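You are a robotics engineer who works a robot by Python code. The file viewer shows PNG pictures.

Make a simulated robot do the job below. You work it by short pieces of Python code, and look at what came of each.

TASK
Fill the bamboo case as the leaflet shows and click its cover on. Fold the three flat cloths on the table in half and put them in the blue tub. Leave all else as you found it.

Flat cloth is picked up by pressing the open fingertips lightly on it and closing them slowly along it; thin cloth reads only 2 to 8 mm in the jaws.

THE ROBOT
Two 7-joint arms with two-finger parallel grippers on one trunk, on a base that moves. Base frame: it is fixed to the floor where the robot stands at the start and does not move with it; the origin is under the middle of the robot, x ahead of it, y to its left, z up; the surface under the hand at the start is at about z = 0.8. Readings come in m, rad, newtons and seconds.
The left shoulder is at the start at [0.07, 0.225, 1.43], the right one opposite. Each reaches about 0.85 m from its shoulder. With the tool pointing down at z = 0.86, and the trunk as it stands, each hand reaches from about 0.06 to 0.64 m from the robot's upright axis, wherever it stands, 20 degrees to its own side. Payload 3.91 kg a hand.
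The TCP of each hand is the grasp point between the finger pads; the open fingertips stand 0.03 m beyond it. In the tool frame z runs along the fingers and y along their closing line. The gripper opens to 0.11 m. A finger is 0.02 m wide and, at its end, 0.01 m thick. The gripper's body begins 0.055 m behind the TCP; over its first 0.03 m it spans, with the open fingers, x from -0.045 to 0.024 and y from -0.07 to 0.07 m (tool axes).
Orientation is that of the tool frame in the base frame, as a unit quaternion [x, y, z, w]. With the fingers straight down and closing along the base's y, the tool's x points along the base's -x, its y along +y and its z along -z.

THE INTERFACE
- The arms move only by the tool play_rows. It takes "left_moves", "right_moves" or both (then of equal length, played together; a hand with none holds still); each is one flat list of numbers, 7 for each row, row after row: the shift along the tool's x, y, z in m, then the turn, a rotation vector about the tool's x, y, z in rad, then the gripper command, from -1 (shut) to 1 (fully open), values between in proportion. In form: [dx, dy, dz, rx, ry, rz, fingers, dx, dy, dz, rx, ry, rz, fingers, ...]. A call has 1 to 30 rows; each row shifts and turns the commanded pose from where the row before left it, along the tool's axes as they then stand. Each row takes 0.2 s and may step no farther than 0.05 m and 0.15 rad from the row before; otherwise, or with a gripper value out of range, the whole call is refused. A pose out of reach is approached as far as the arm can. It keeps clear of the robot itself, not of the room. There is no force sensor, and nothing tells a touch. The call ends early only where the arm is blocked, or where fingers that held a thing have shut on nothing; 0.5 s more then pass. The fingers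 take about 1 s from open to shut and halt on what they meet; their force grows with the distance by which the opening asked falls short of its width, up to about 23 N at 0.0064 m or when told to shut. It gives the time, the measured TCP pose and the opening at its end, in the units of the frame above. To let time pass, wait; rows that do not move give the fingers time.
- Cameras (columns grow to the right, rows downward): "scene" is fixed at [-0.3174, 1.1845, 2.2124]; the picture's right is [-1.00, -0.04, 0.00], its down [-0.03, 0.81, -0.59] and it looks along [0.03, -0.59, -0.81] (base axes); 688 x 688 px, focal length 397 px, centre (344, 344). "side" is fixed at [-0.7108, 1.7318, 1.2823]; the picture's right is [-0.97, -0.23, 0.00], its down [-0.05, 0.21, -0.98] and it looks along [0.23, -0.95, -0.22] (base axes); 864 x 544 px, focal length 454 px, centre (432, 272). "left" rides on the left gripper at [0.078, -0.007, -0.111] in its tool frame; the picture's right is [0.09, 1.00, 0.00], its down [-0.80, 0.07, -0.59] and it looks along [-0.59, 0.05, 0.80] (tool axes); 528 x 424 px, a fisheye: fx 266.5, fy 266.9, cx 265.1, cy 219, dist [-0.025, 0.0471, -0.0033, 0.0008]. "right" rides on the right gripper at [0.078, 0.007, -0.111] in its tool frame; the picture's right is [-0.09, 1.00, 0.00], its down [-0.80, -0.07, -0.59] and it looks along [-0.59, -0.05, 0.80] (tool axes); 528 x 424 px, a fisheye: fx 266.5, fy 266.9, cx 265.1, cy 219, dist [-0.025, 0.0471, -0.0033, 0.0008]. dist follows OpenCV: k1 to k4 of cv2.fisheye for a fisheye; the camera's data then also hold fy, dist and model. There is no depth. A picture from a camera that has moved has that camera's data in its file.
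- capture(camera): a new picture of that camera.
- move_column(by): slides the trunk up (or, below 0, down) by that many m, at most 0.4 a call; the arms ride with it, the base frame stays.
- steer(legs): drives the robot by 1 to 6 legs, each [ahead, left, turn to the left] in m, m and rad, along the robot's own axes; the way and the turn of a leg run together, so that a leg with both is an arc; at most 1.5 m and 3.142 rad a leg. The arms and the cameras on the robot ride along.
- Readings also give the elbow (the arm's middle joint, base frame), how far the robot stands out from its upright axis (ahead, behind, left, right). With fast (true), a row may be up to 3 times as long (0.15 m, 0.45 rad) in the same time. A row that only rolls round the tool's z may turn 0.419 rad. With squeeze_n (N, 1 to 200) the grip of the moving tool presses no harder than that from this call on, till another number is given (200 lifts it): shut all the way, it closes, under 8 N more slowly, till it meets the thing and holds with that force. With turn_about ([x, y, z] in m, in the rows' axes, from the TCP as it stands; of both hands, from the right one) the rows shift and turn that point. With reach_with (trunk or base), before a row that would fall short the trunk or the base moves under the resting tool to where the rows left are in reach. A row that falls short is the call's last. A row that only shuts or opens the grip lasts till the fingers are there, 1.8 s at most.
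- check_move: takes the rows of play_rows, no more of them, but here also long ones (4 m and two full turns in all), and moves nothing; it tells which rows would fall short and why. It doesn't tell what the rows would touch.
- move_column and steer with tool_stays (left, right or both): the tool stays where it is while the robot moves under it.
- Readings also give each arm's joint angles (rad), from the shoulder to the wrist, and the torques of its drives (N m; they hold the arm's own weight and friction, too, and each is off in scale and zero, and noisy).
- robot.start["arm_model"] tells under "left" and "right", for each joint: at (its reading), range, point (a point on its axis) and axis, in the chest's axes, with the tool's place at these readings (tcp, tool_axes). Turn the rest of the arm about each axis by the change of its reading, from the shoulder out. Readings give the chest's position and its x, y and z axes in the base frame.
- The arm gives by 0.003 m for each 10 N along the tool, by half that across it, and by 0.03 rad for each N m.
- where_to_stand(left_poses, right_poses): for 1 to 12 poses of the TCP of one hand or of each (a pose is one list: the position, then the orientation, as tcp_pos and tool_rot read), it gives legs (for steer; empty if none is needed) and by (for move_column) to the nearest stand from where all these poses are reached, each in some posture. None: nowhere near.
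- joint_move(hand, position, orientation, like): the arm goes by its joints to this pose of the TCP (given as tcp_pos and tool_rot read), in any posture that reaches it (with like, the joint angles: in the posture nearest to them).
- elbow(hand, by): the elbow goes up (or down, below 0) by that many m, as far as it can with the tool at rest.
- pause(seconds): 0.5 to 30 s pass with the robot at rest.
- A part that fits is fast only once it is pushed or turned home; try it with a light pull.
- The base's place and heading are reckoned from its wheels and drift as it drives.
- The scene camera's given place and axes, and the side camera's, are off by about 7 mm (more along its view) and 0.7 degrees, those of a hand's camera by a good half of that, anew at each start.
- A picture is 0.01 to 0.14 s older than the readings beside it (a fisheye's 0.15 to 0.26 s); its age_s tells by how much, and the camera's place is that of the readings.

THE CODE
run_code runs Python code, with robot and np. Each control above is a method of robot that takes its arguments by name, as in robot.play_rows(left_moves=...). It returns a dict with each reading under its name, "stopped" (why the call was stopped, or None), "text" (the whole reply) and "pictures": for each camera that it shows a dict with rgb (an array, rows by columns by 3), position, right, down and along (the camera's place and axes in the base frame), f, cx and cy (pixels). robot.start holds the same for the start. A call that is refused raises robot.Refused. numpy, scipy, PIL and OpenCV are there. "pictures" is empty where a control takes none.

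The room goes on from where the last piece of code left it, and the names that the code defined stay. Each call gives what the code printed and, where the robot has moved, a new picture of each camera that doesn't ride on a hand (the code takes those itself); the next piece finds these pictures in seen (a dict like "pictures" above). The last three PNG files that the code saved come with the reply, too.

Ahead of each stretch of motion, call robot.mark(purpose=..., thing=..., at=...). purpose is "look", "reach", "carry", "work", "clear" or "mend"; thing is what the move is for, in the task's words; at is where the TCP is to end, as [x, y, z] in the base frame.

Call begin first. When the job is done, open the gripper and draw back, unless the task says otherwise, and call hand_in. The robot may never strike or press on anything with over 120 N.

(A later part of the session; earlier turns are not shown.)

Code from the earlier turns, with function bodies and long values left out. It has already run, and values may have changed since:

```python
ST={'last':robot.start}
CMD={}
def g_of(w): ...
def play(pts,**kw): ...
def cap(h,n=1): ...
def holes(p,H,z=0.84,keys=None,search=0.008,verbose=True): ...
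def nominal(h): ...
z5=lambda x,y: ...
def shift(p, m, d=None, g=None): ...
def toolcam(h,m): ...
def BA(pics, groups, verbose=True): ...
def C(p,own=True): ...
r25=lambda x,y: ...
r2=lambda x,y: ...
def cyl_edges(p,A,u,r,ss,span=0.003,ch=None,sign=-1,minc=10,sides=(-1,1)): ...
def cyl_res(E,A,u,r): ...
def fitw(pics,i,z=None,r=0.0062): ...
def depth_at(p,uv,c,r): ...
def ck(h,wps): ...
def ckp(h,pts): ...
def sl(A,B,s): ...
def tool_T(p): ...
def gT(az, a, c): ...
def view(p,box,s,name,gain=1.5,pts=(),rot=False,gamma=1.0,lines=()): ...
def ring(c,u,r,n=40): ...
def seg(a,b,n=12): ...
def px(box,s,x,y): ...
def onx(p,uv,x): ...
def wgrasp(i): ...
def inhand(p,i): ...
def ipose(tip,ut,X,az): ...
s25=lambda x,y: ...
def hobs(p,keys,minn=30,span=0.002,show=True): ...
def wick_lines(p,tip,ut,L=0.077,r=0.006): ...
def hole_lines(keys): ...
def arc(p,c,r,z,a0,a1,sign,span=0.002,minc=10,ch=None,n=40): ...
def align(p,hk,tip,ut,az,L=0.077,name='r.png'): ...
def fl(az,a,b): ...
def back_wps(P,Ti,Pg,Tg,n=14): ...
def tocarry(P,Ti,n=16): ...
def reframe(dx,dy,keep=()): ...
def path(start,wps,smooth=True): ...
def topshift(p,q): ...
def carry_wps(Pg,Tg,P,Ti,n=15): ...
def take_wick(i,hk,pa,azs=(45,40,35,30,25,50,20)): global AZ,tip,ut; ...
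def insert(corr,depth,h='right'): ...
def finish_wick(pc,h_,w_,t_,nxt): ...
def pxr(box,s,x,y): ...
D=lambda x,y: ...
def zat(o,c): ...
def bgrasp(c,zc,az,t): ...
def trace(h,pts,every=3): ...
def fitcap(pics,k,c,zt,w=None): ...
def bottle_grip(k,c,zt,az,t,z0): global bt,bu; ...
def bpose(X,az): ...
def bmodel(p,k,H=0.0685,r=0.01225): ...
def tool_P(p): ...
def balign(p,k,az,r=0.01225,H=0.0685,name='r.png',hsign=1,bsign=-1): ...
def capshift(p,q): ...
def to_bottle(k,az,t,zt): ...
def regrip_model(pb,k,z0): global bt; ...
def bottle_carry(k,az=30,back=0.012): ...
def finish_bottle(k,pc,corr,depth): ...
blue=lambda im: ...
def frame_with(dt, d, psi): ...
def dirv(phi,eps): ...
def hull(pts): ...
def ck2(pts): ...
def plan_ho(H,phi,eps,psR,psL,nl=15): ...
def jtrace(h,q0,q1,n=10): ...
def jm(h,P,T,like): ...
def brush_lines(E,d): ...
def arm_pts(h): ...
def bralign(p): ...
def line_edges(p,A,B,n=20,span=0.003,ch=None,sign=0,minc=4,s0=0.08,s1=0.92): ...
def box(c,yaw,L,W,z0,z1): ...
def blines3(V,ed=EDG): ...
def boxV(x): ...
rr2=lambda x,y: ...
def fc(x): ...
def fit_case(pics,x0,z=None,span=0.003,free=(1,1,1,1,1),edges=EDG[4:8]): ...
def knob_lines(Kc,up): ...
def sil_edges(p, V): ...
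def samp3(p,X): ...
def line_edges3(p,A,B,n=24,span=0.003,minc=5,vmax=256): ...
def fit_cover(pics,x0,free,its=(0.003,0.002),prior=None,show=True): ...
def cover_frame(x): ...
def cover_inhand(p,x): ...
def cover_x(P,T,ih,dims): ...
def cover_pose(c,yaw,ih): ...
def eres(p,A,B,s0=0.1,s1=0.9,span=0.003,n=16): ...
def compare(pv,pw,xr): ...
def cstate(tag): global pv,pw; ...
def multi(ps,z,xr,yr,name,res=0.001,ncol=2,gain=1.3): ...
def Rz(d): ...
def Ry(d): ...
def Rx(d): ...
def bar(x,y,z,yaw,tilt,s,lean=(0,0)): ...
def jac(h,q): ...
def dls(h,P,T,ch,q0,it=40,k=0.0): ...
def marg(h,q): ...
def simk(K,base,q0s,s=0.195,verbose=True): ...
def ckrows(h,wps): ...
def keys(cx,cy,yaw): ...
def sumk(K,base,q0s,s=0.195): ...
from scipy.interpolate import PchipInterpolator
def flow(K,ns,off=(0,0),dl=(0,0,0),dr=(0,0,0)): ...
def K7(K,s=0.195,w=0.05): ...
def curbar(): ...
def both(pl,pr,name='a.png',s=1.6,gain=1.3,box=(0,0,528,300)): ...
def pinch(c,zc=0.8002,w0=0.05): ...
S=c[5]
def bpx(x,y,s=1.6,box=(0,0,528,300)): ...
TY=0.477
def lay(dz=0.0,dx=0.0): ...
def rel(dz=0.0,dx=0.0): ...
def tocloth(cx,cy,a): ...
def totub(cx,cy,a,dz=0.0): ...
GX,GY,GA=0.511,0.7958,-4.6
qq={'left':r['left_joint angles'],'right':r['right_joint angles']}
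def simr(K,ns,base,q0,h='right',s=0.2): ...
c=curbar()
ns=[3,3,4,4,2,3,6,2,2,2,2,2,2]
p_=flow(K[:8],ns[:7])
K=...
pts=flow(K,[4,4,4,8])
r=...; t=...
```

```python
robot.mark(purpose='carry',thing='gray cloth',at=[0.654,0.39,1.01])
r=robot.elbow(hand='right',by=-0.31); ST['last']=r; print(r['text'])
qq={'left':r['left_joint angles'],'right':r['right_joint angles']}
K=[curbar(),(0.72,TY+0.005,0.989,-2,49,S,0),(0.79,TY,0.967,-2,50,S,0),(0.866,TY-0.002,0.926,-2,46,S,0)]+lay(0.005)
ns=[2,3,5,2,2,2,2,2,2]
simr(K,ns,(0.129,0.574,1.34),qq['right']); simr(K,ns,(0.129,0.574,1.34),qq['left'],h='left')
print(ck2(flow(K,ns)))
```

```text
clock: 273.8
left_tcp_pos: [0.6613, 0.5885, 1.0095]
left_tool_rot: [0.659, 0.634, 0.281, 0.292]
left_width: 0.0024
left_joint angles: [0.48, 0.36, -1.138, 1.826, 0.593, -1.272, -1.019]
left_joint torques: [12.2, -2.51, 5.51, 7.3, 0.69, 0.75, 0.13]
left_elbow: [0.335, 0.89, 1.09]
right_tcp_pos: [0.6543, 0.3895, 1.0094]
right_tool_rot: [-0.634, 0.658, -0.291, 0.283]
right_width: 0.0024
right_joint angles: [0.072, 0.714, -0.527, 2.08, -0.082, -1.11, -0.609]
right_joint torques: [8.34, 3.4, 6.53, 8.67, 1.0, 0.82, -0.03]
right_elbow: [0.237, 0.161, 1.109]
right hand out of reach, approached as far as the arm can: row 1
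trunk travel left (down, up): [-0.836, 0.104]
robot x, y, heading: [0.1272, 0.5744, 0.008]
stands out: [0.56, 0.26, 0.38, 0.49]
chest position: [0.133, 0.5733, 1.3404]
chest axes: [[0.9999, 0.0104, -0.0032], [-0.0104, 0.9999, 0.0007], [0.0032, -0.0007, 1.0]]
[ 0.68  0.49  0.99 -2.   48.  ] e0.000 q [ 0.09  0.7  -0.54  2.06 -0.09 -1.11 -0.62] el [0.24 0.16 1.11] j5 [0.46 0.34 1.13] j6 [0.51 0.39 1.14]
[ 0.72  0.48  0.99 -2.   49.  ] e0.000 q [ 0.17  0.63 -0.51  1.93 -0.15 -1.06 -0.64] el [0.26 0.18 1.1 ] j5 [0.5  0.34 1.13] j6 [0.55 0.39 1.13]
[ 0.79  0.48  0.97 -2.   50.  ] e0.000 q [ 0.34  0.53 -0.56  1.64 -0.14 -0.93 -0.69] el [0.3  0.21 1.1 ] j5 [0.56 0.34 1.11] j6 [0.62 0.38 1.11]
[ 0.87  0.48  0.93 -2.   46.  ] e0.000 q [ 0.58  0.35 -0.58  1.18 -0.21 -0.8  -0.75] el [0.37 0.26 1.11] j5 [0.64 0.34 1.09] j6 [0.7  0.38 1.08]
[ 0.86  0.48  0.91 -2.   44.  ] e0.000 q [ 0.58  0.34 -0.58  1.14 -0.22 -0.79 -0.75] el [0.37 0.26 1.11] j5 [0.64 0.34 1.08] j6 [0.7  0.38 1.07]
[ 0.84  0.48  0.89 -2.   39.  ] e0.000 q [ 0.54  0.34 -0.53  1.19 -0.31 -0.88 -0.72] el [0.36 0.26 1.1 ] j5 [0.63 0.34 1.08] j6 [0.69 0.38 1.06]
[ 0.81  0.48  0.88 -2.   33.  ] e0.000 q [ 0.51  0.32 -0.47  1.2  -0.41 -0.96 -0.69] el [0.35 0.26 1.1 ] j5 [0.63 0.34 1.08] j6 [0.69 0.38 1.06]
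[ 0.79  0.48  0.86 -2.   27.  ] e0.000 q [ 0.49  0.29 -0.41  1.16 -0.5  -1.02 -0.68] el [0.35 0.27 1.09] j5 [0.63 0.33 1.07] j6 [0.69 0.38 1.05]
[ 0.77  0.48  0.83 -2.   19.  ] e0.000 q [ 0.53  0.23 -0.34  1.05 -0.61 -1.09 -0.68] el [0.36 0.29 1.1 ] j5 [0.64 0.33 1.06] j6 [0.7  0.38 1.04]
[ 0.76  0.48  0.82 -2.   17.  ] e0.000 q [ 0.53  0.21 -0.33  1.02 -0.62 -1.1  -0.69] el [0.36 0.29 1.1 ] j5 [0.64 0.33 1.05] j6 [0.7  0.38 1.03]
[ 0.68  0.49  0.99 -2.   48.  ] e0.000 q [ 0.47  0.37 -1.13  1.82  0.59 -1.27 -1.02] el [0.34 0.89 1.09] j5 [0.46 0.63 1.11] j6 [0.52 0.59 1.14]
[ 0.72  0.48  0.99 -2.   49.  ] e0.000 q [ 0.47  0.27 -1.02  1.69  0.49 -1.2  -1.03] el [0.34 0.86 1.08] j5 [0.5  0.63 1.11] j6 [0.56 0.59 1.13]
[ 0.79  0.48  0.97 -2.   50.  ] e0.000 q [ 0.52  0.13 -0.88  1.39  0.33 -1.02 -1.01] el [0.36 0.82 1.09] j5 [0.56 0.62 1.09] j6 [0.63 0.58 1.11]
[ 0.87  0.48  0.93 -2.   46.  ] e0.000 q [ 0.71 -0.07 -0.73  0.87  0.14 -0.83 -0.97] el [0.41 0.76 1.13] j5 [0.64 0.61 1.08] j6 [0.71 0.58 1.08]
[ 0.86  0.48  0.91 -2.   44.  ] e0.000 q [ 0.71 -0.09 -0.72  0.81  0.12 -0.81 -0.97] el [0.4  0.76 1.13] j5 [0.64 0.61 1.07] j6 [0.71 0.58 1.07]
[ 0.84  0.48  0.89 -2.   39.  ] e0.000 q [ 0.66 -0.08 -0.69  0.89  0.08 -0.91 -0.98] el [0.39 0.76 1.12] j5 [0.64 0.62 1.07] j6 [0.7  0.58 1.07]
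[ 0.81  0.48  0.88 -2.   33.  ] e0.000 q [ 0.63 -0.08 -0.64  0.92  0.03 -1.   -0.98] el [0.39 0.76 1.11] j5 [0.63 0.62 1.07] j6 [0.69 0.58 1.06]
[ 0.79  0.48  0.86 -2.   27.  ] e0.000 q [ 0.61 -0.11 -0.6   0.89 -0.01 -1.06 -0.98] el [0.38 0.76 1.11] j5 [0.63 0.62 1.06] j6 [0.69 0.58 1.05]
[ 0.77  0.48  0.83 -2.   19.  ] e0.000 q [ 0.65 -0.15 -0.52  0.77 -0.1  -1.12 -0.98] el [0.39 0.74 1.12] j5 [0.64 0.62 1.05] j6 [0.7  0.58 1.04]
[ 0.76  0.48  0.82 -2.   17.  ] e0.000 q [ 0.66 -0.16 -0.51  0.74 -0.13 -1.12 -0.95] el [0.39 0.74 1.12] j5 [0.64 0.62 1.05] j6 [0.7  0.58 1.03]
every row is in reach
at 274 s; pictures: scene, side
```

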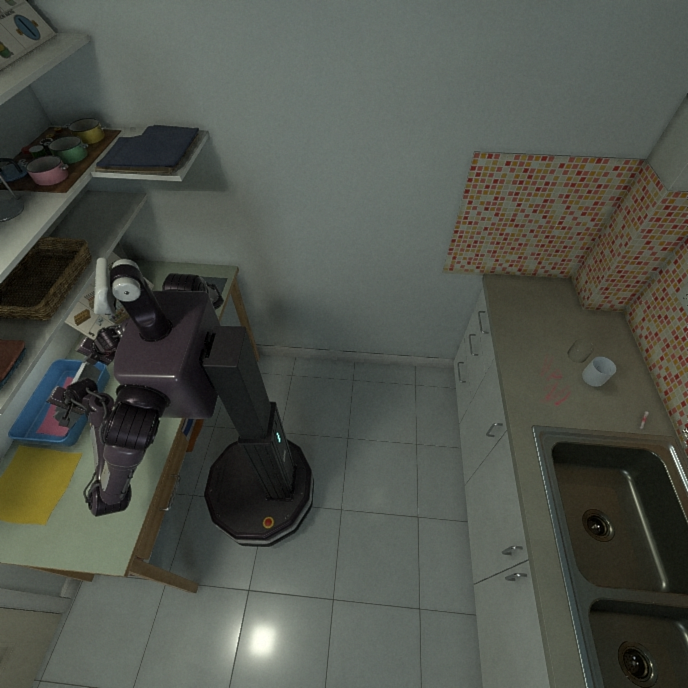

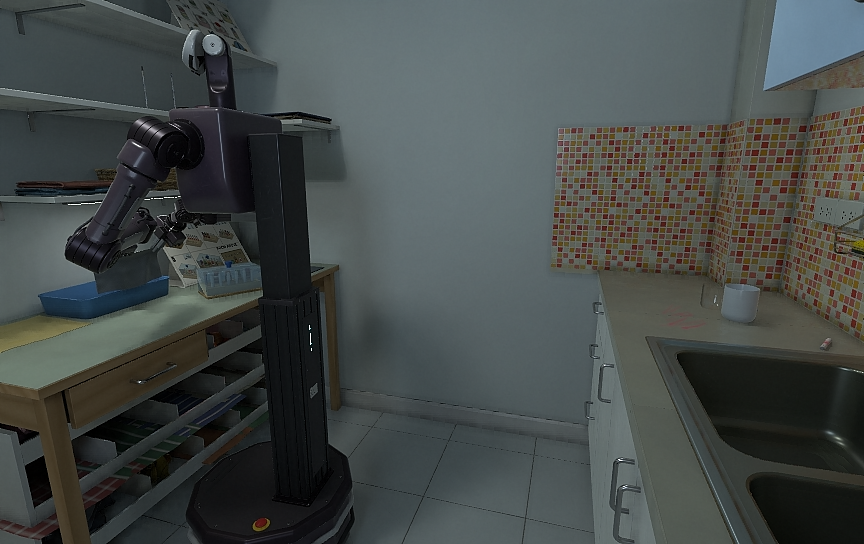

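```python
def lay2(dz0,dz1,dx):
    L=lay(0,dx); n=len(L)
    return [(k[0],k[1],k[2]+dz0+(dz1-dz0)*(i/(n-1))**2)+k[3:] for i,k in enumerate(L)]
dx=-0.010
K=[curbar(),(0.72,TY+0.005,0.989,-2,49,S,0),(0.79,TY,0.967,-2,50,S,0),(0.866+dx,TY-0.002,0.928,-2,46,S,0),(0.866+dx,TY-0.002,0.923,-2,46,S,0)]+lay2(0.004,0.008,dx)
pts=flow(K,[2,3,5,3,2,2,2,2,2,2])
t=ck2(pts); print(t,len(pts['left']))
if 'every' in t:
    robot.mark(purpose='carry',thing='gray cloth',at=[0.745,TY,0.855])
    r=play(pts)
    g7L=cap('left',6); g7L['grp']=0; g7R=cap('right',6); g7R['grp']=0
    both(g7L,g7R,gain=1.6)
    view(g7L,(235,105,415,195),8,'b.png',gain=2.2,rot=True)
    view(g7R,(110,105,290,195),8,'c.png',gain=1.8,rot=True)
```

```text
every row is in reach 25
t 280.1 stopped None chest [0.1348 0.5731 1.3407] base [0.1272, 0.5744, 0.008]
  left [0.7491 0.5769 0.8545] err mm [ 0.4 -1.3 -0.2] rot err deg [ 0.13 -0.09  0.05] w 0.0024 
    q [ 0.599 -0.145 -0.532  0.848 -0.101 -1.168 -0.972] el [0.378, 0.748, 1.107] tau [17.23, -5.05, 0.7, 8.7, 0.46, 0.27, 0.1]
  right [0.742  0.3784 0.8546] err mm [ 0.3  0.  -0.1] rot err deg [-0.11  0.16  0.02] w 0.0024 
    q [ 0.463  0.23  -0.293  1.127 -0.649 -1.148 -0.663] el [0.35, 0.289, 1.087] tau [13.53, 0.76, 3.52, 10.09, 0.37, 0.17, -0.06]
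at 280 s; pictures: scene, side, a.png, b.png, c.png
```

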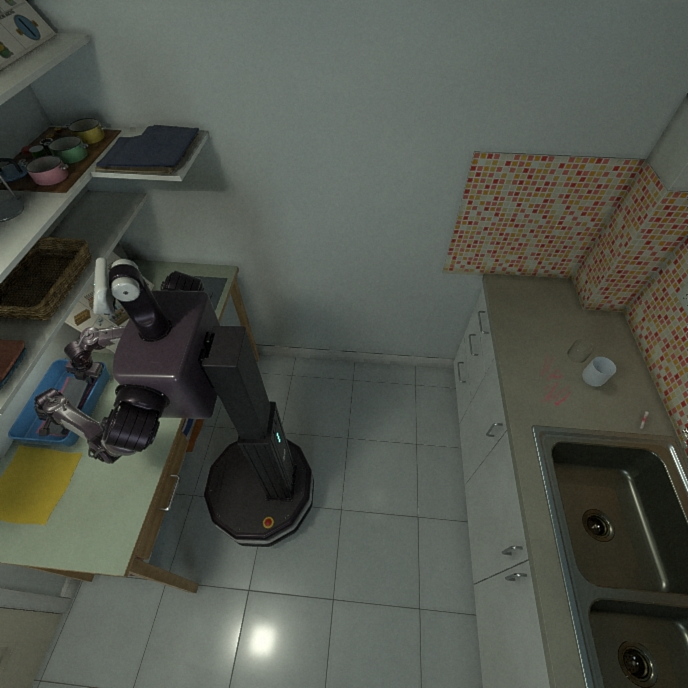

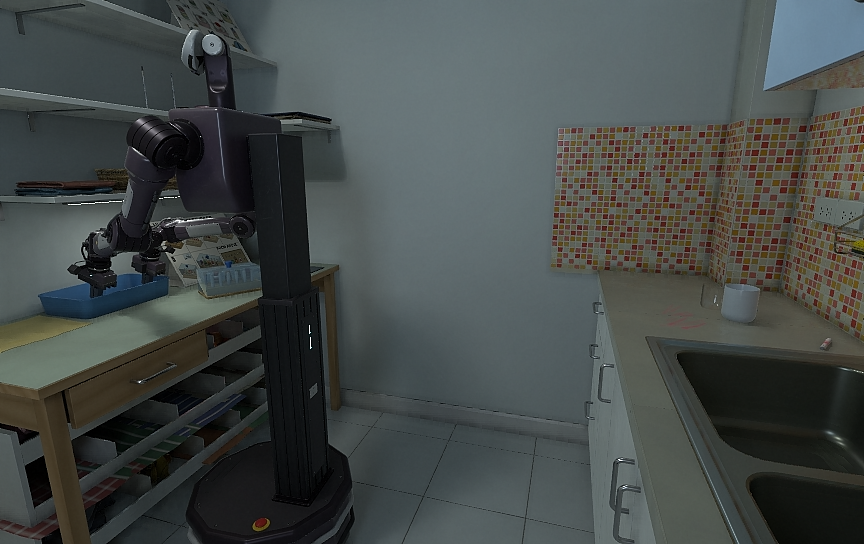

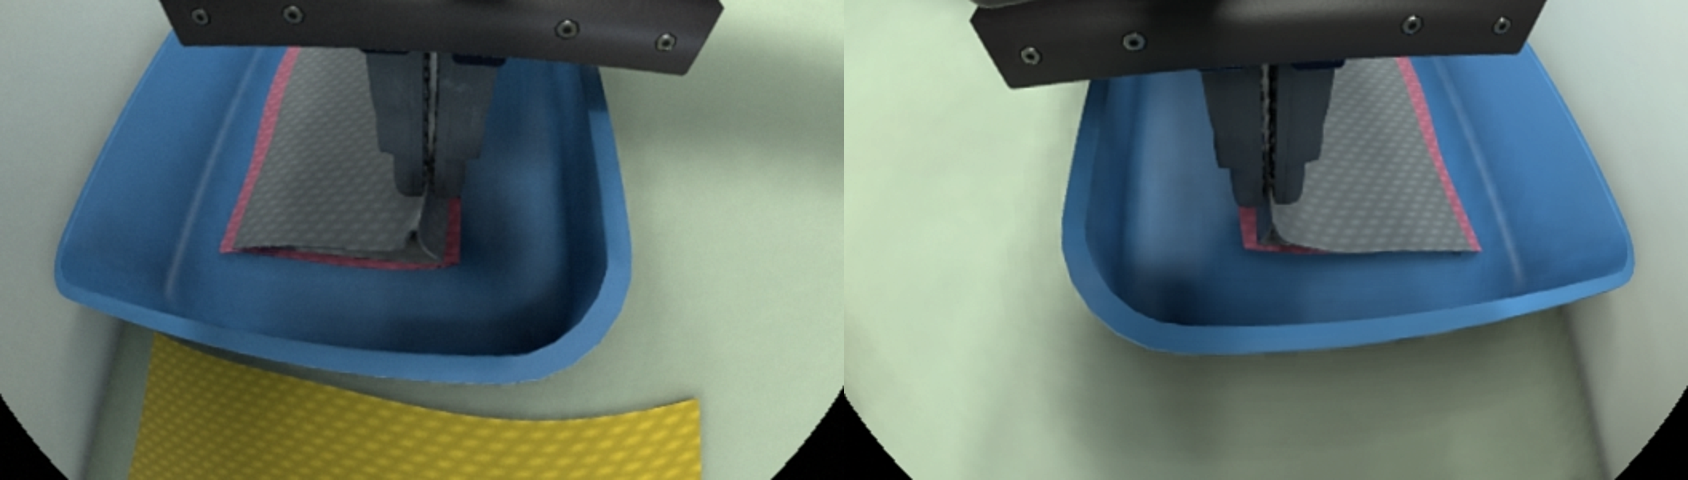

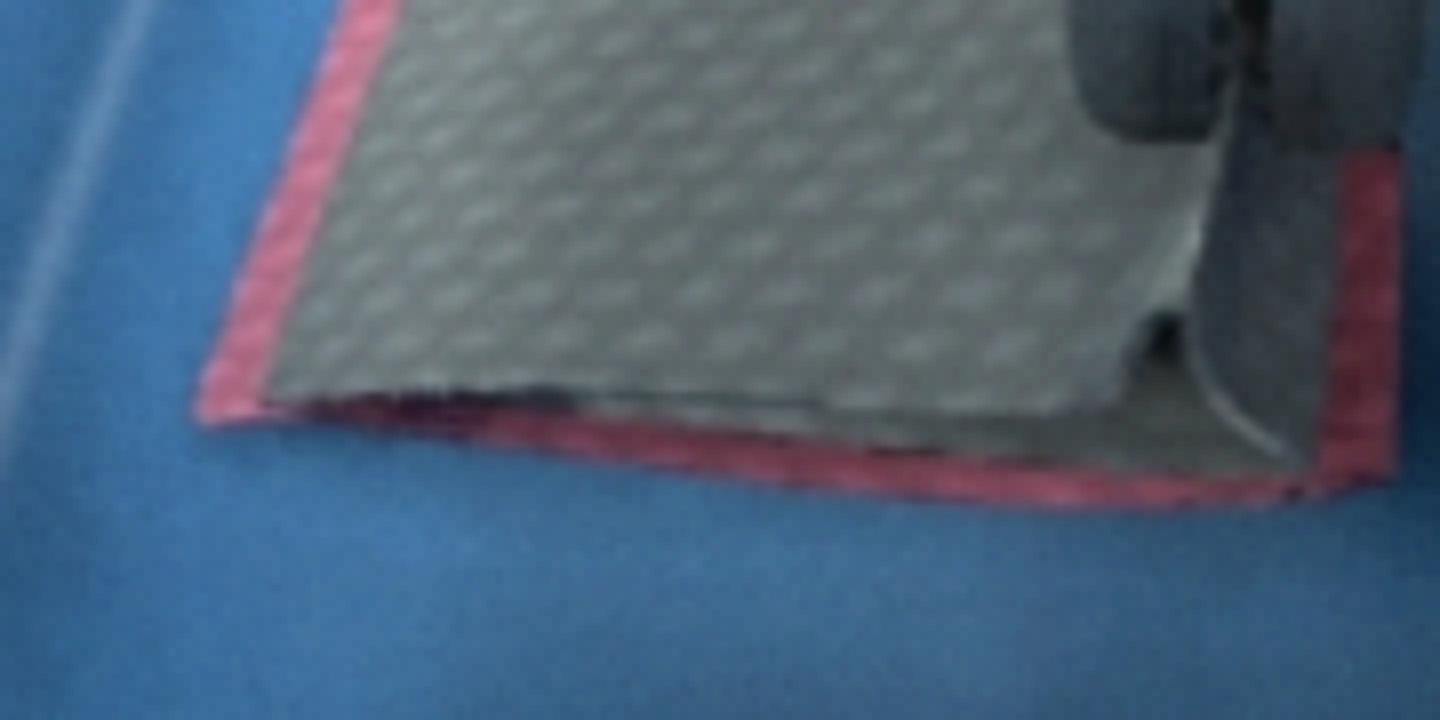

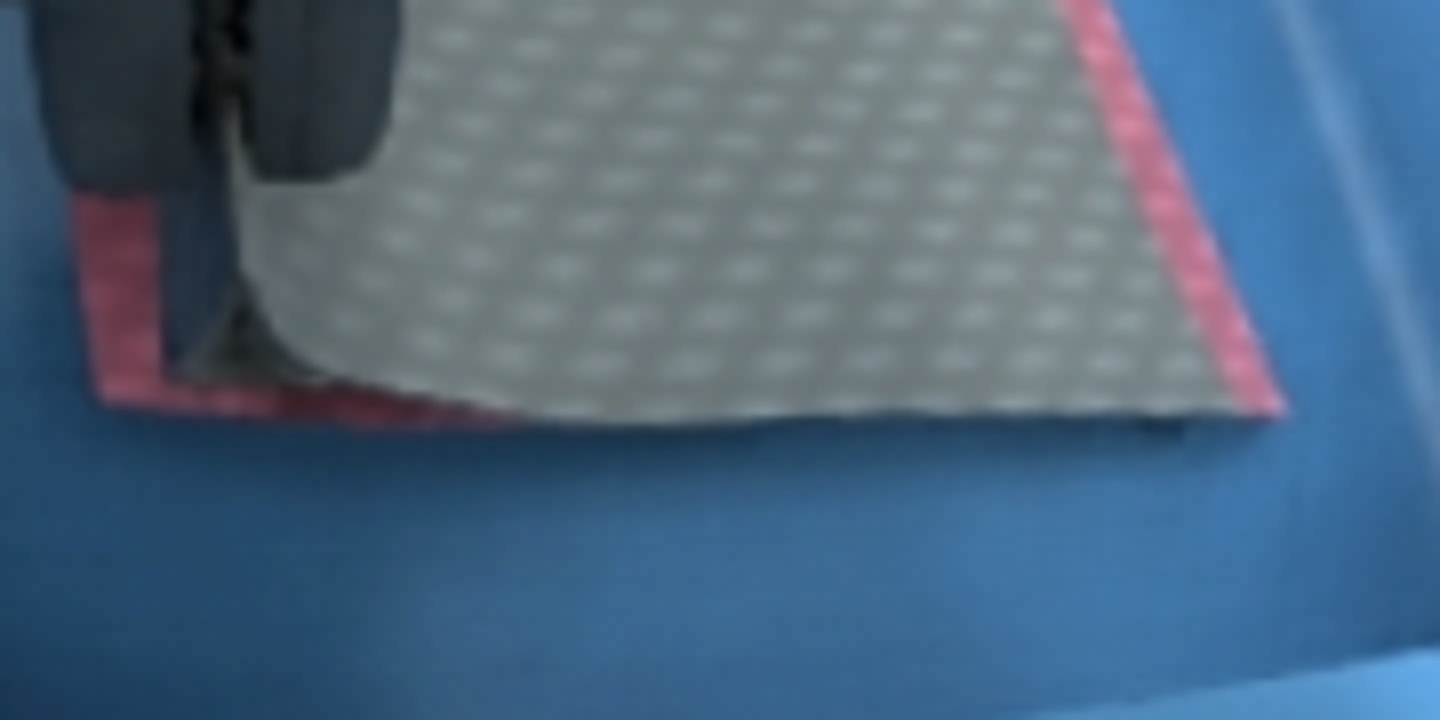

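```python
g7L=cap('left',16); g7L['grp']=0; g7R=cap('right',16); g7R['grp']=0
view(g7L,(320,125,400,165),18,'a.png',gain=3.0,rot=True)
view(g7R,(115,125,195,165),18,'b.png',gain=2.2,rot=True)
multi([g7L,g7R],0.811,(0.70,0.90),(0.32,0.64),'c.png',res=0.0004,gain=1.8)
```

```text
at 280 s; pictures: a.png, b.png, c.png
```

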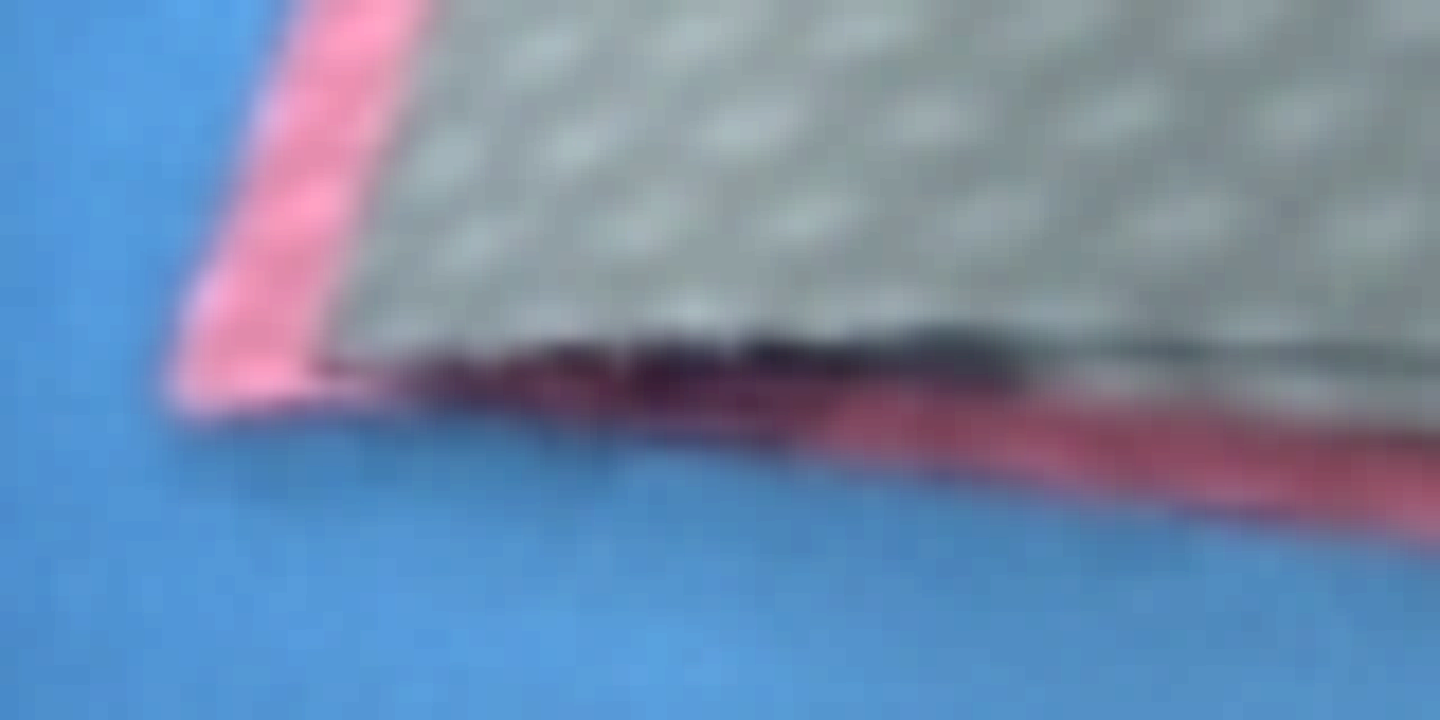

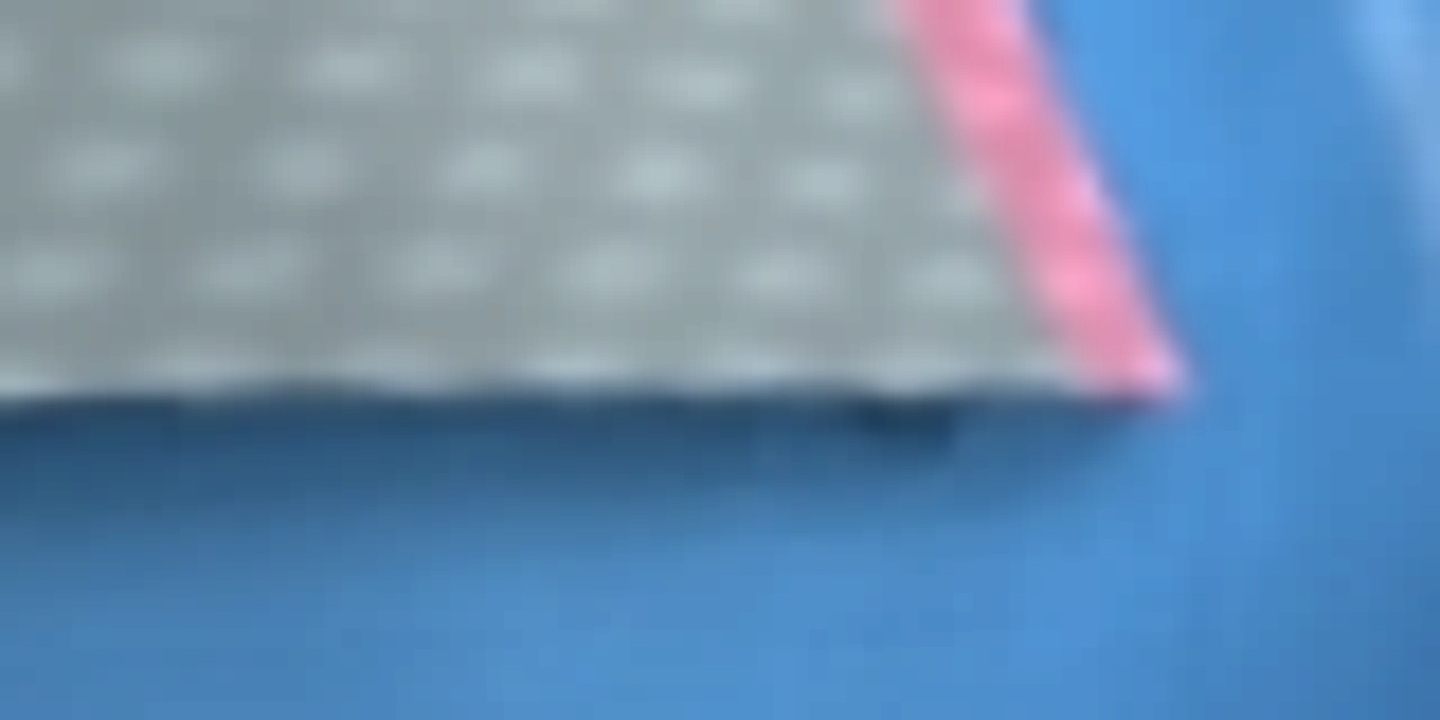

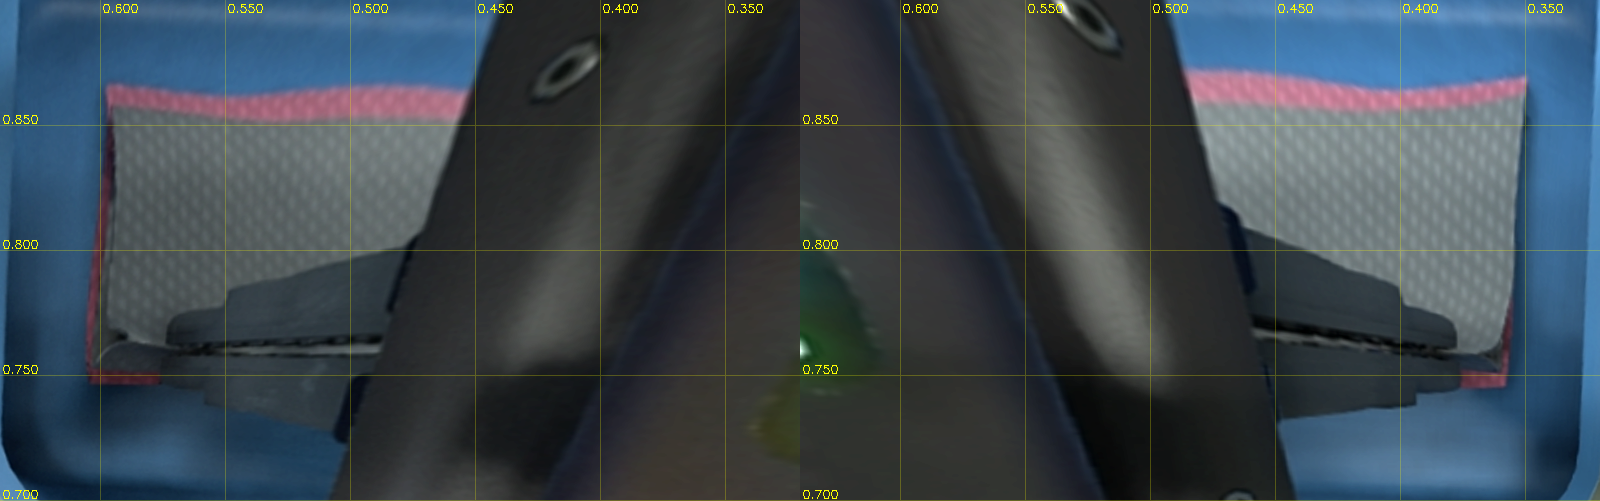

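```python
c=curbar()
K=[c,(0.743,TY+0.001,0.828,-2,12,S,0.0),(0.743,TY+0.001,0.829,-2,12,S,0.028),(0.743,TY+0.001,0.833,-2,12,S,0.028),(0.75,TY+0.003,0.875,-2,23,S,0.032),(0.72,TY+0.02,0.925,-2,36,S,0.05)]
pts=flow(K,[3,2,2,3,3])
t=ck2(pts); print(t,len(pts['left']))
if 'every' in t:
    robot.mark(purpose='clear',thing='gray cloth',at=[0.70,TY+0.02,0.95])
    r=play(pts)
    g8L=cap('left',4); g8L['grp']=0; g8R=cap('right',4); g8R['grp']=0
    both(g8L,g8R,gain=1.6)
    multi([g8L,g8R],0.811,(0.66,0.93),(0.29,0.67),'c.png',res=0.0005,gain=1.6)
```

```text
every row is in reach 13
t 283.9 stopped None chest [0.1344 0.5731 1.3403] base [0.1272, 0.5744, 0.008]
  left [0.7064 0.5965 0.9491] err mm [ 0.5 -1.1 -0.2] rot err deg [ 0.07  0.33 -0.02] w 0.0502 
    q [ 0.387  0.171 -0.782  1.553  0.094 -1.244 -0.902] el [0.322, 0.839, 1.07] tau [14.08, -3.16, 3.37, 9.27, 0.73, 0.44, 0.09]
  right [0.6996 0.3972 0.9488] err mm [ 0.7 -0.5 -0.5] rot err deg [ 0.01  0.08 -0.13] w 0.0505 
    q [ 0.218  0.468 -0.428  1.747 -0.466 -1.143 -0.517] el [0.279, 0.223, 1.079] tau [9.55, 1.47, 6.11, 10.31, 0.81, 0.43, -0.08]
at 284 s; pictures: scene, side, a.png, c.png
```

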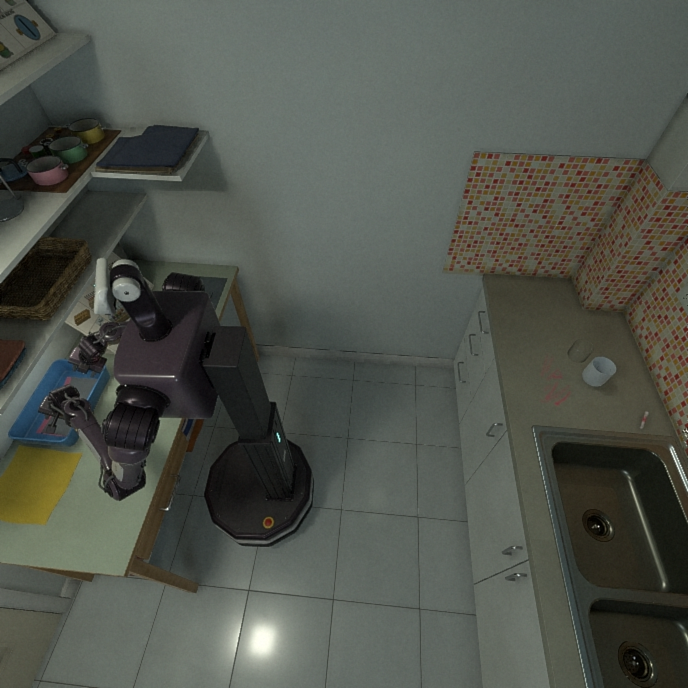

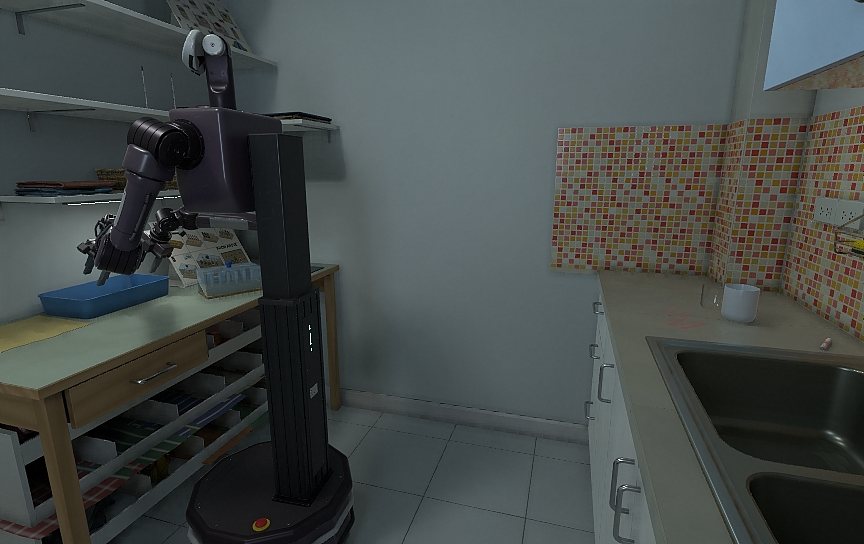

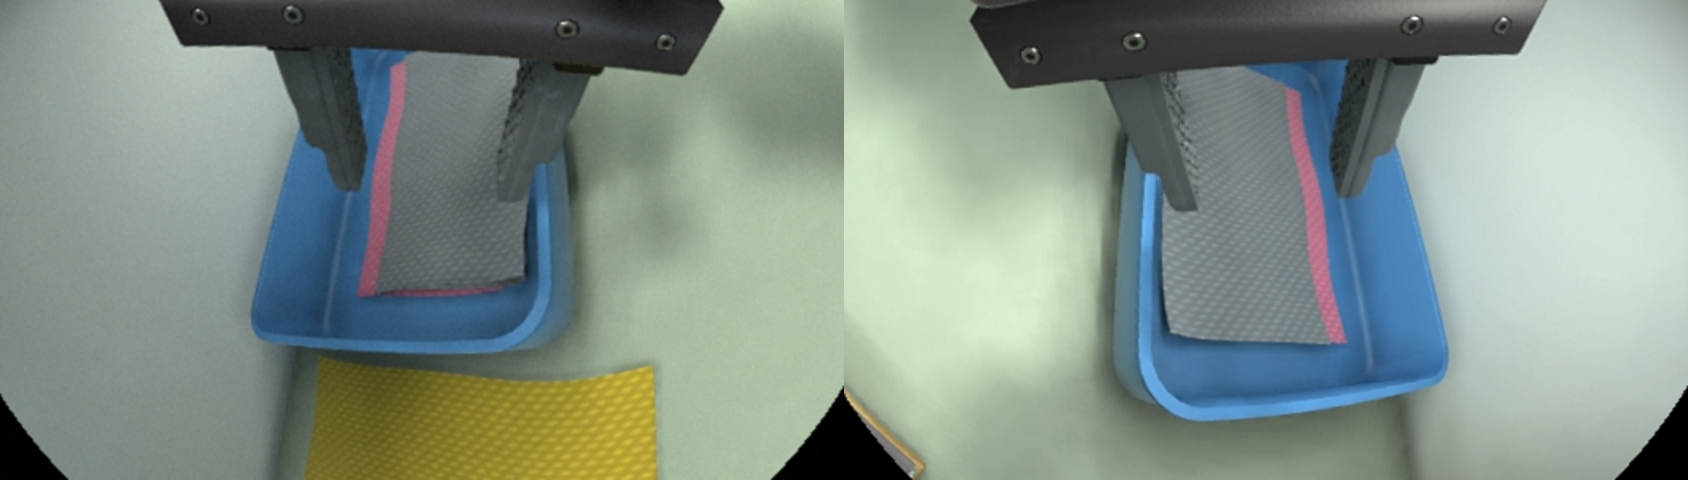

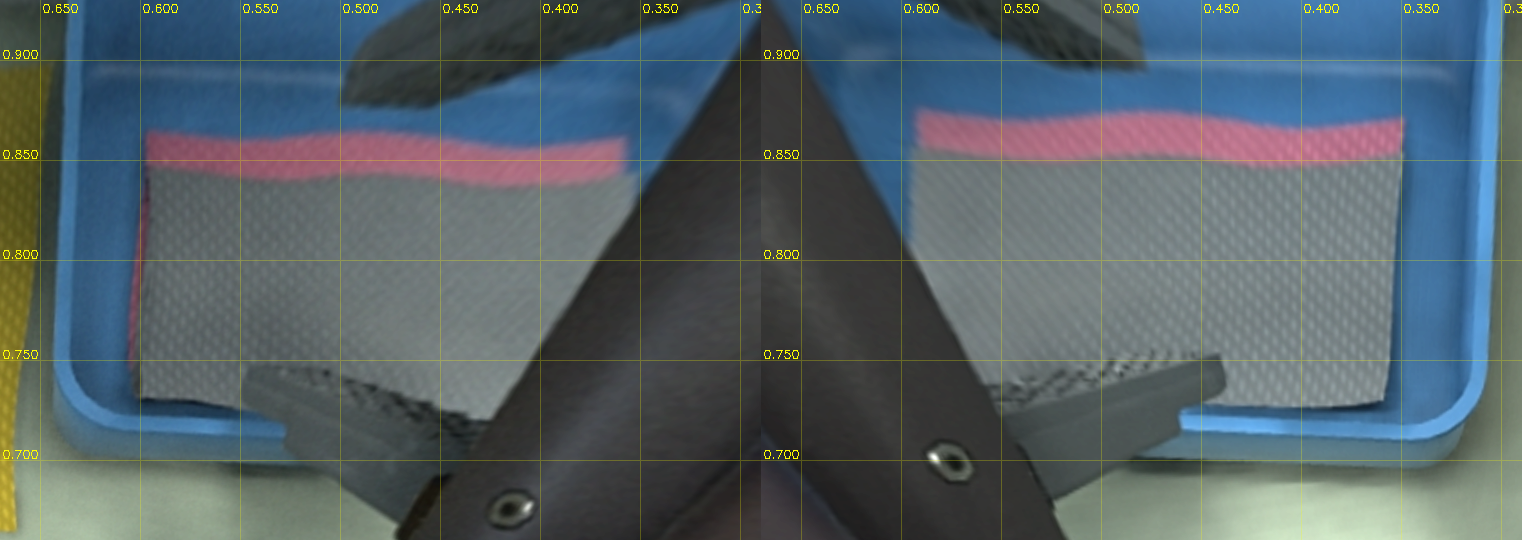

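```python
g8L=cap('left',16); g8L['grp']=0
view(g8L,(190,100,310,150),12,'a.png',gain=2.6,rot=True)
qq={'left':ST['last']['left_joint angles'],'right':ST['last']['right_joint angles']}
YX,YY,YA=0.795,0.780,-4.3
def ykeys(c0):
    return [c0,(0.80,YY-0.06,0.915,-3.5,30,S,0.05),(YX+0.003,YY-0.005,0.87,YA,12,S,0.05),(YX,YY,0.825,YA,0,S,0.05),(YX,YY,0.80,YA,0,S,0.05),
            (YX,YY,0.845,YA,6,S,0),(YX,YY,0.905,YA,30,S,0),(YX-0.01,YY-0.01,0.985,-3.5,58,S,0),(0.79,0.62,0.992,-2.5,60,S,0),(0.80,TY+0.01,0.985,-2,58,S,0),(0.856,TY-0.002,0.93,-2,46,S,0)]+lay2(0.008,0.012,-0.01)
yn=[3,2,1,1,2,3,4,4,3,3,1,1,1,1,1,1]
c=np.array(curbar())
for base in [(0.22,0.70,1.34),(0.22,0.72,1.30)]:
    print(base)
    c0=c.copy(); c0[0]+=base[0]-0.127; c0[1]+=base[1]-0.574; c0[2]+=base[2]-1.34
    K=ykeys(tuple(c0))
    simr(K,yn,base,qq['right']); simr(K,yn,base,qq['left'],h='left')
```

```text
1.07]
[ 0.8   0.48  0.88 -2.   33.  ] e0.000 q [ 1.2   1.05 -1.79  1.6  -0.48 -0.46  0.37] el [0.44 0.22 1.28] j5 [0.65 0.35 1.13] j6 [0.68 0.38 1.06]
[ 0.78  0.48  0.86 -2.   27.  ] e0.000 q [ 1.19  1.03 -1.79  1.57 -0.58 -0.41  0.41] el [0.45 0.23 1.27] j5 [0.65 0.35 1.12] j6 [0.68 0.38 1.06]
[ 0.76  0.48  0.84 -2.   19.  ] e0.000 q [ 1.19  0.97 -1.79  1.49 -0.72 -0.33  0.46] el [0.46 0.24 1.27] j5 [0.67 0.36 1.12] j6 [0.69 0.38 1.05]
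[ 0.75  0.48  0.83 -2.   17.  ] e0.000 q [ 1.18  0.95 -1.79  1.46 -0.74 -0.31  0.46] el [0.46 0.24 1.26] j5 [0.67 0.36 1.11] j6 [0.69 0.38 1.04]
[ 0.81  0.62  0.92 -2.   36.  ] e0.000 q [ 0.39  0.17 -0.77  1.54  0.09 -1.23 -0.9 ] el [0.42 0.96 1.07] j5 [0.63 0.77 1.09] j6 [0.69 0.73 1.1 ]
[ 0.8   0.72  0.92 -3.5  30.  ] e0.000 q [ 0.2   0.16 -0.36  1.64 -0.2  -1.27 -1.04] el [0.37 0.96 1.05] j5 [0.63 0.87 1.09] j6 [0.7  0.83 1.11]
[ 0.8   0.78  0.87 -4.3  12.  ] e0.000 q [ 0.34  0.01 -0.06  1.35 -0.4  -1.47 -1.18] el [0.41 0.93 1.06] j5 [0.69 0.91 1.08] j6 [0.76 0.88 1.09]
[ 0.8   0.78  0.82 -4.3   0.  ] e0.000 q [ 0.5  -0.   -0.05  1.01 -0.38 -1.51 -1.22] el [0.45 0.92 1.09] j5 [0.73 0.91 1.05] j6 [0.8  0.88 1.05]
[ 0.8   0.78  0.8  -4.3   0.  ] e0.000 q [ 0.52  0.01 -0.08  0.91 -0.35 -1.42 -1.23] el [0.46 0.93 1.09] j5 [0.73 0.91 1.03] j6 [0.8  0.88 1.02]
[ 0.8   0.78  0.84 -4.3   6.  ] e0.000 q [ 0.4   0.01 -0.05  1.2  -0.4  -1.49 -1.2 ] el [0.43 0.93 1.07] j5 [0.71 0.91 1.06] j6 [0.78 0.88 1.06]
[ 0.8   0.78  0.9  -4.3  30.  ] e0.000 q [ 0.13  0.14 -0.15  1.66 -0.35 -1.23 -1.12] el [0.35 0.97 1.05] j5 [0.63 0.92 1.09] j6 [0.69 0.89 1.1 ]
[ 0.78  0.77  0.98 -3.5  58.  ] e0.000 q [-0.07  0.46 -0.43  1.98  0.2  -0.82 -1.16] el [0.29 1.05 1.07] j5 [0.54 0.91 1.09] j6 [0.6  0.88 1.1 ]
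[ 0.79  0.62  0.99 -2.5  60.  ] e0.000 q [ 0.2   0.17 -0.91  1.76  0.84 -0.83 -1.51] el [0.36 0.96 1.05] j5 [0.53 0.73 1.08] j6 [0.6  0.73 1.1 ]
[ 0.8   0.49  0.98 -2.   58.  ] e0.000 q [ 0.39 -0.19 -1.08  1.31  1.   -0.83 -1.49] el [0.41 0.85 1.08] j5 [0.55 0.6  1.08] j6 [0.62 0.59 1.1 ]
[ 0.86  0.48  0.93 -2.   46.  ] e0.000 q [ 0.58 -0.27 -0.95  0.96  0.57 -0.94 -1.14] el [0.46 0.83 1.11] j5 [0.63 0.61 1.07] j6 [0.7  0.58 1.08]
[ 0.85  0.48  0.91 -2.   44.  ] e0.000 q [ 0.58 -0.26 -0.97  0.92  0.5  -0.95 -1.06] el [0.46 0.83 1.11] j5 [0.63 0.61 1.06] j6 [0.7  0.58 1.07]
[ 0.83  0.48  0.9  -2.   39.  ] e0.000 q [ 0.55 -0.23 -0.98  0.99  0.45 -1.05 -1.02] el [0.45 0.84 1.1 ] j5 [0.63 0.62 1.06] j6 [0.69 0.58 1.07]
[ 0.8   0.48  0.88 -2.   33.  ] e0.000 q [ 0.52 -0.23 -0.95  1.02  0.38 -1.13 -0.99] el [0.44 0.84 1.1 ] j5 [0.62 0.62 1.06] j6 [0.68 0.58 1.06]
[ 0.78  0.48  0.86 -2.   27.  ] e0.000 q [ 0.5  -0.24 -0.91  1.01  0.3  -1.19 -0.96] el [0.44 0.84 1.09] j5 [0.62 0.62 1.05] j6 [0.68 0.58 1.06]
[ 0.76  0.48  0.84 -2.   19.  ] e0.000 q [ 0.5  -0.28 -0.81  0.93  0.18 -1.24 -0.93] el [0.44 0.83 1.1 ] j5 [0.63 0.63 1.05] j6 [0.69 0.58 1.05]
[ 0.75  0.48  0.83 -2.   17.  ] e0.000 q [ 0.5  -0.28 -0.8   0.91  0.12 -1.25 -0.88] el [0.44 0.83 1.1 ] j5 [0.64 0.63 1.05] j6 [0.69 0.58 1.04]
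(0.22, 0.72, 1.3)
[ 0.81  0.64  0.88 -2.   36.  ] e0.000 q [ 0.24  0.45 -0.44  1.71 -0.47 -1.14 -0.53] el [0.37 0.37 1.04] j5 [0.63 0.49 1.07] j6 [0.68 0.55 1.06]
[ 0.8   0.72  0.92 -3.5  30.  ] e0.000 q [ 0.31  0.22 -0.46  1.71 -0.53 -1.42 -0.5 ] el [0.4  0.44 1.03] j5 [0.64 0.56 1.1 ] j6 [0.68 0.63 1.11]
[ 0.8   0.78  0.87 -4.3  12.  ] e0.000 q [ 0.44 -0.07 -0.34  1.34 -0.57 -1.58 -0.59] el [0.43 0.52 1.04] j5 [0.7  0.62 1.08] j6 [0.74 0.68 1.09]
[ 0.8   0.78  0.82 -4.3   0.  ] e0.000 q [ 0.55 -0.16 -0.23  1.01 -0.55 -1.59 -0.67] el [0.46 0.55 1.06] j5 [0.74 0.63 1.04] j6 [0.79 0.68 1.05]
[ 0.8   0.78  0.8  -4.3   0.  ] e0.000 q [ 0.57 -0.14 -0.27  0.93 -0.53 -1.5  -0.67] el [0.47 0.54 1.06] j5 [0.74 0.63 1.02] j6 [0.79 0.68 1.02]
[ 0.8   0.78  0.84 -4.3   6.  ] e0.000 q [ 0.48 -0.12 -0.29  1.18 -0.57 -1.59 -0.62] el [0.45 0.54 1.05] j5 [0.72 0.62 1.06] j6 [0.76 0.68 1.06]
[ 0.8   0.78  0.9  -4.3  30.  ] e0.000 q [ 0.42  0.2  -0.67  1.63 -0.45 -1.43 -0.37] el [0.42 0.45 1.04] j5 [0.64 0.62 1.09] j6 [0.68 0.69 1.1 ]
[ 0.78  0.77  0.98 -3.5  58.  ] e0.000 q [ 1.02  0.62 -1.62  1.95  0.05 -1.38  0.02] el [0.51 0.34 1.17] j5 [0.58 0.61 1.11] j6 [0.59 0.68 1.1 ]
[ 0.79  0.62  0.99 -2.5  60.  ] e0.000 q [ 1.17  1.09 -1.79  2.1   0.13 -1.04  0.02] el [0.43 0.24 1.24] j5 [0.56 0.47 1.12] j6 [0.6  0.53 1.1 ]
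[ 0.8   0.49  0.98 -2.   58.  ] e0.000 q [ 1.21  1.4  -1.78  2.01  0.01 -0.64  0.05] el [0.35 0.2  1.27] j5 [0.56 0.35 1.14] j6 [0.61 0.39 1.1 ]
[ 0.86  0.48  0.93 -2.   46.  ] e0.000 q [ 1.25  1.16 -1.72  1.66 -0.36 -0.48  0.25] el [0.42 0.23 1.25] j5 [0.65 0.35 1.14] j6 [0.69 0.38 1.08]
[ 0.85  0.48  0.91 -2.   44.  ] e0.000 q [ 1.24  1.13 -1.73  1.63 -0.37 -0.47  0.26] el [0.43 0.23 1.25] j5 [0.65 0.35 1.12] j6 [0.69 0.38 1.07]
[ 0.83  0.48  0.9  -2.   39.  ] e0.000 q [ 1.24  1.15 -1.73  1.66 -0.47 -0.46  0.31] el [0.42 0.23 1.25] j5 [0.65 0.35 1.13] j6 [0.68 0.38 1.07]
[ 0.8   0.48  0.88 -2.   33.  ] e0.000 q [ 1.24  1.15 -1.73  1.67 -0.58 -0.43  0.36] el [0.42 0.23 1.25] j5 [0.65 0.35 1.13] j6 [0.68 0.38 1.06]
[ 0.78  0.48  0.86 -2.   27.  ] e0.000 q [ 1.23  1.12 -1.73  1.64 -0.68 -0.39  0.4 ] el [0.43 0.23 1.25] j5 [0.65 0.36 1.12] j6 [0.68 0.38 1.06]
[ 0.76  0.48  0.84 -2.   19.  ] e0.000 q [ 1.24  1.06 -1.73  1.56 -0.81 -0.31  0.44] el [0.44 0.24 1.24] j5 [0.67 0.36 1.12] j6 [0.69 0.38 1.05]
[ 0.75  0.48  0.83 -2.   17.  ] e0.000 q [ 1.23  1.05 -1.74  1.54 -0.84 -0.29  0.45] el [0.45 0.25 1.24] j5 [0.67 0.36 1.11] j6 [0.69 0.38 1.04]
[ 0.81  0.64  0.88 -2.   36.  ] e0.000 q [ 0.39  0.17 -0.77  1.54  0.09 -1.23 -0.9 ] el [0.42 0.98 1.03] j5 [0.63 0.79 1.05] j6 [0.69 0.75 1.06]
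[ 0.8   0.72  0.92 -3.5  30.  ] e0.000 q [ 0.24  0.11 -0.38  1.7  -0.16 -1.39 -1.07] el [0.38 0.97 1.02] j5 [0.64 0.87 1.08] j6 [0.7  0.83 1.11]
[ 0.8   0.78  0.87 -4.3  12.  ] e0.000 q [ 0.35 -0.03 -0.09  1.44 -0.31 -1.58 -1.25] el [0.41 0.93 1.03] j5 [0.69 0.91 1.07] j6 [0.76 0.88 1.09]
[ 0.8   0.78  0.82 -4.3   0.  ] e0.000 q [ 0.49 -0.05 -0.06  1.13 -0.29 -1.63 -1.28] el [0.45 0.93 1.05] j5 [0.73 0.91 1.04] j6 [0.8  0.88 1.05]
[ 0.8   0.78  0.8  -4.3   0.  ] e0.000 q [ 0.49 -0.04 -0.08  1.06 -0.28 -1.55 -1.28] el [0.45 0.93 1.05] j5 [0.73 0.91 1.02] j6 [0.8  0.88 1.02]
[ 0.8   0.78  0.84 -4.3   6.  ] e0.000 q [ 0.4  -0.04 -0.07  1.3  -0.3  -1.61 -1.26] el [0.43 0.93 1.03] j5 [0.71 0.91 1.05] j6 [0.78 0.88 1.06]
[ 0.8   0.78  0.9  -4.3  30.  ] e0.000 q [ 0.15  0.09 -0.16  1.74 -0.28 -1.35 -1.18] el [0.35 0.97 1.01] j5 [0.63 0.92 1.08] j6 [0.69 0.89 1.1 ]
[ 0.78  0.77  0.98 -3.5  58.  ] e0.000 q [ 0.02  0.5  -0.52  2.05  0.25 -0.95 -1.13] el [0.31 1.08 1.03] j5 [0.54 0.91 1.08] j6 [0.6  0.88 1.1 ]
[ 0.79  0.62  0.99 -2.5  60.  ] e0.000 q [ 0.41  0.22 -1.11  1.78  0.99 -1.02 -1.46] el [0.42 0.99 1.03] j5 [0.54 0.74 1.07] j6 [0.6  0.73 1.1 ]
[ 0.8   0.49  0.98 -2.   58.  ] e0.000 q [ 0.57 -0.17 -1.24  1.32  1.07 -1.04 -1.4 ] el [0.45 0.87 1.06] j5 [0.55 0.61 1.07] j6 [0.62 0.59 1.1 ]
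[ 0.86  0.48  0.93 -2.   46.  ] e0.000 q [ 0.65 -0.28 -1.01  0.99  0.55 -1.06 -1.08] el [0.47 0.85 1.08] j5 [0.64 0.61 1.07] j6 [0.7  0.58 1.08]
[ 0.85  0.48  0.91 -2.   44.  ] e0.000 q [ 0.65 -0.27 -1.02  0.96  0.48 -1.07 -1.  ] el [0.47 0.85 1.08] j5 [0.64 0.62 1.06] j6 [0.7  0.58 1.07]
[ 0.83  0.48  0.9  -2.   39.  ] e0.000 q [ 0.62 -0.25 -1.02  1.03  0.43 -1.16 -0.97] el [0.47 0.85 1.07] j5 [0.63 0.62 1.06] j6 [0.69 0.58 1.07]
[ 0.8   0.48  0.88 -2.   33.  ] e0.000 q [ 0.58 -0.25 -0.99  1.06  0.36 -1.23 -0.94] el [0.46 0.86 1.07] j5 [0.62 0.63 1.05] j6 [0.68 0.58 1.06]
[ 0.78  0.48  0.86 -2.   27.  ] e0.000 q [ 0.55 -0.26 -0.94  1.05  0.28 -1.29 -0.91] el [0.45 0.85 1.06] j5 [0.62 0.63 1.05] j6 [0.68 0.58 1.06]
[ 0.76  0.48  0.84 -2.   19.  ] e0.000 q [ 0.53 -0.31 -0.83  0.98  0.17 -1.34 -0.89] el [0.45 0.84 1.07] j5 [0.64 0.63 1.04] j6 [0.69 0.58 1.05]
[ 0.75  0.48  0.83 -2.   17.  ] e0.000 q [ 0.53 -0.31 -0.82  0.97  0.11 -1.35 -0.86] el [0.44 0.84 1.07] j5 [0.64 0.63 1.04] j6 [0.69 0.58 1.04]
at 284 s; pictures: a.png
```

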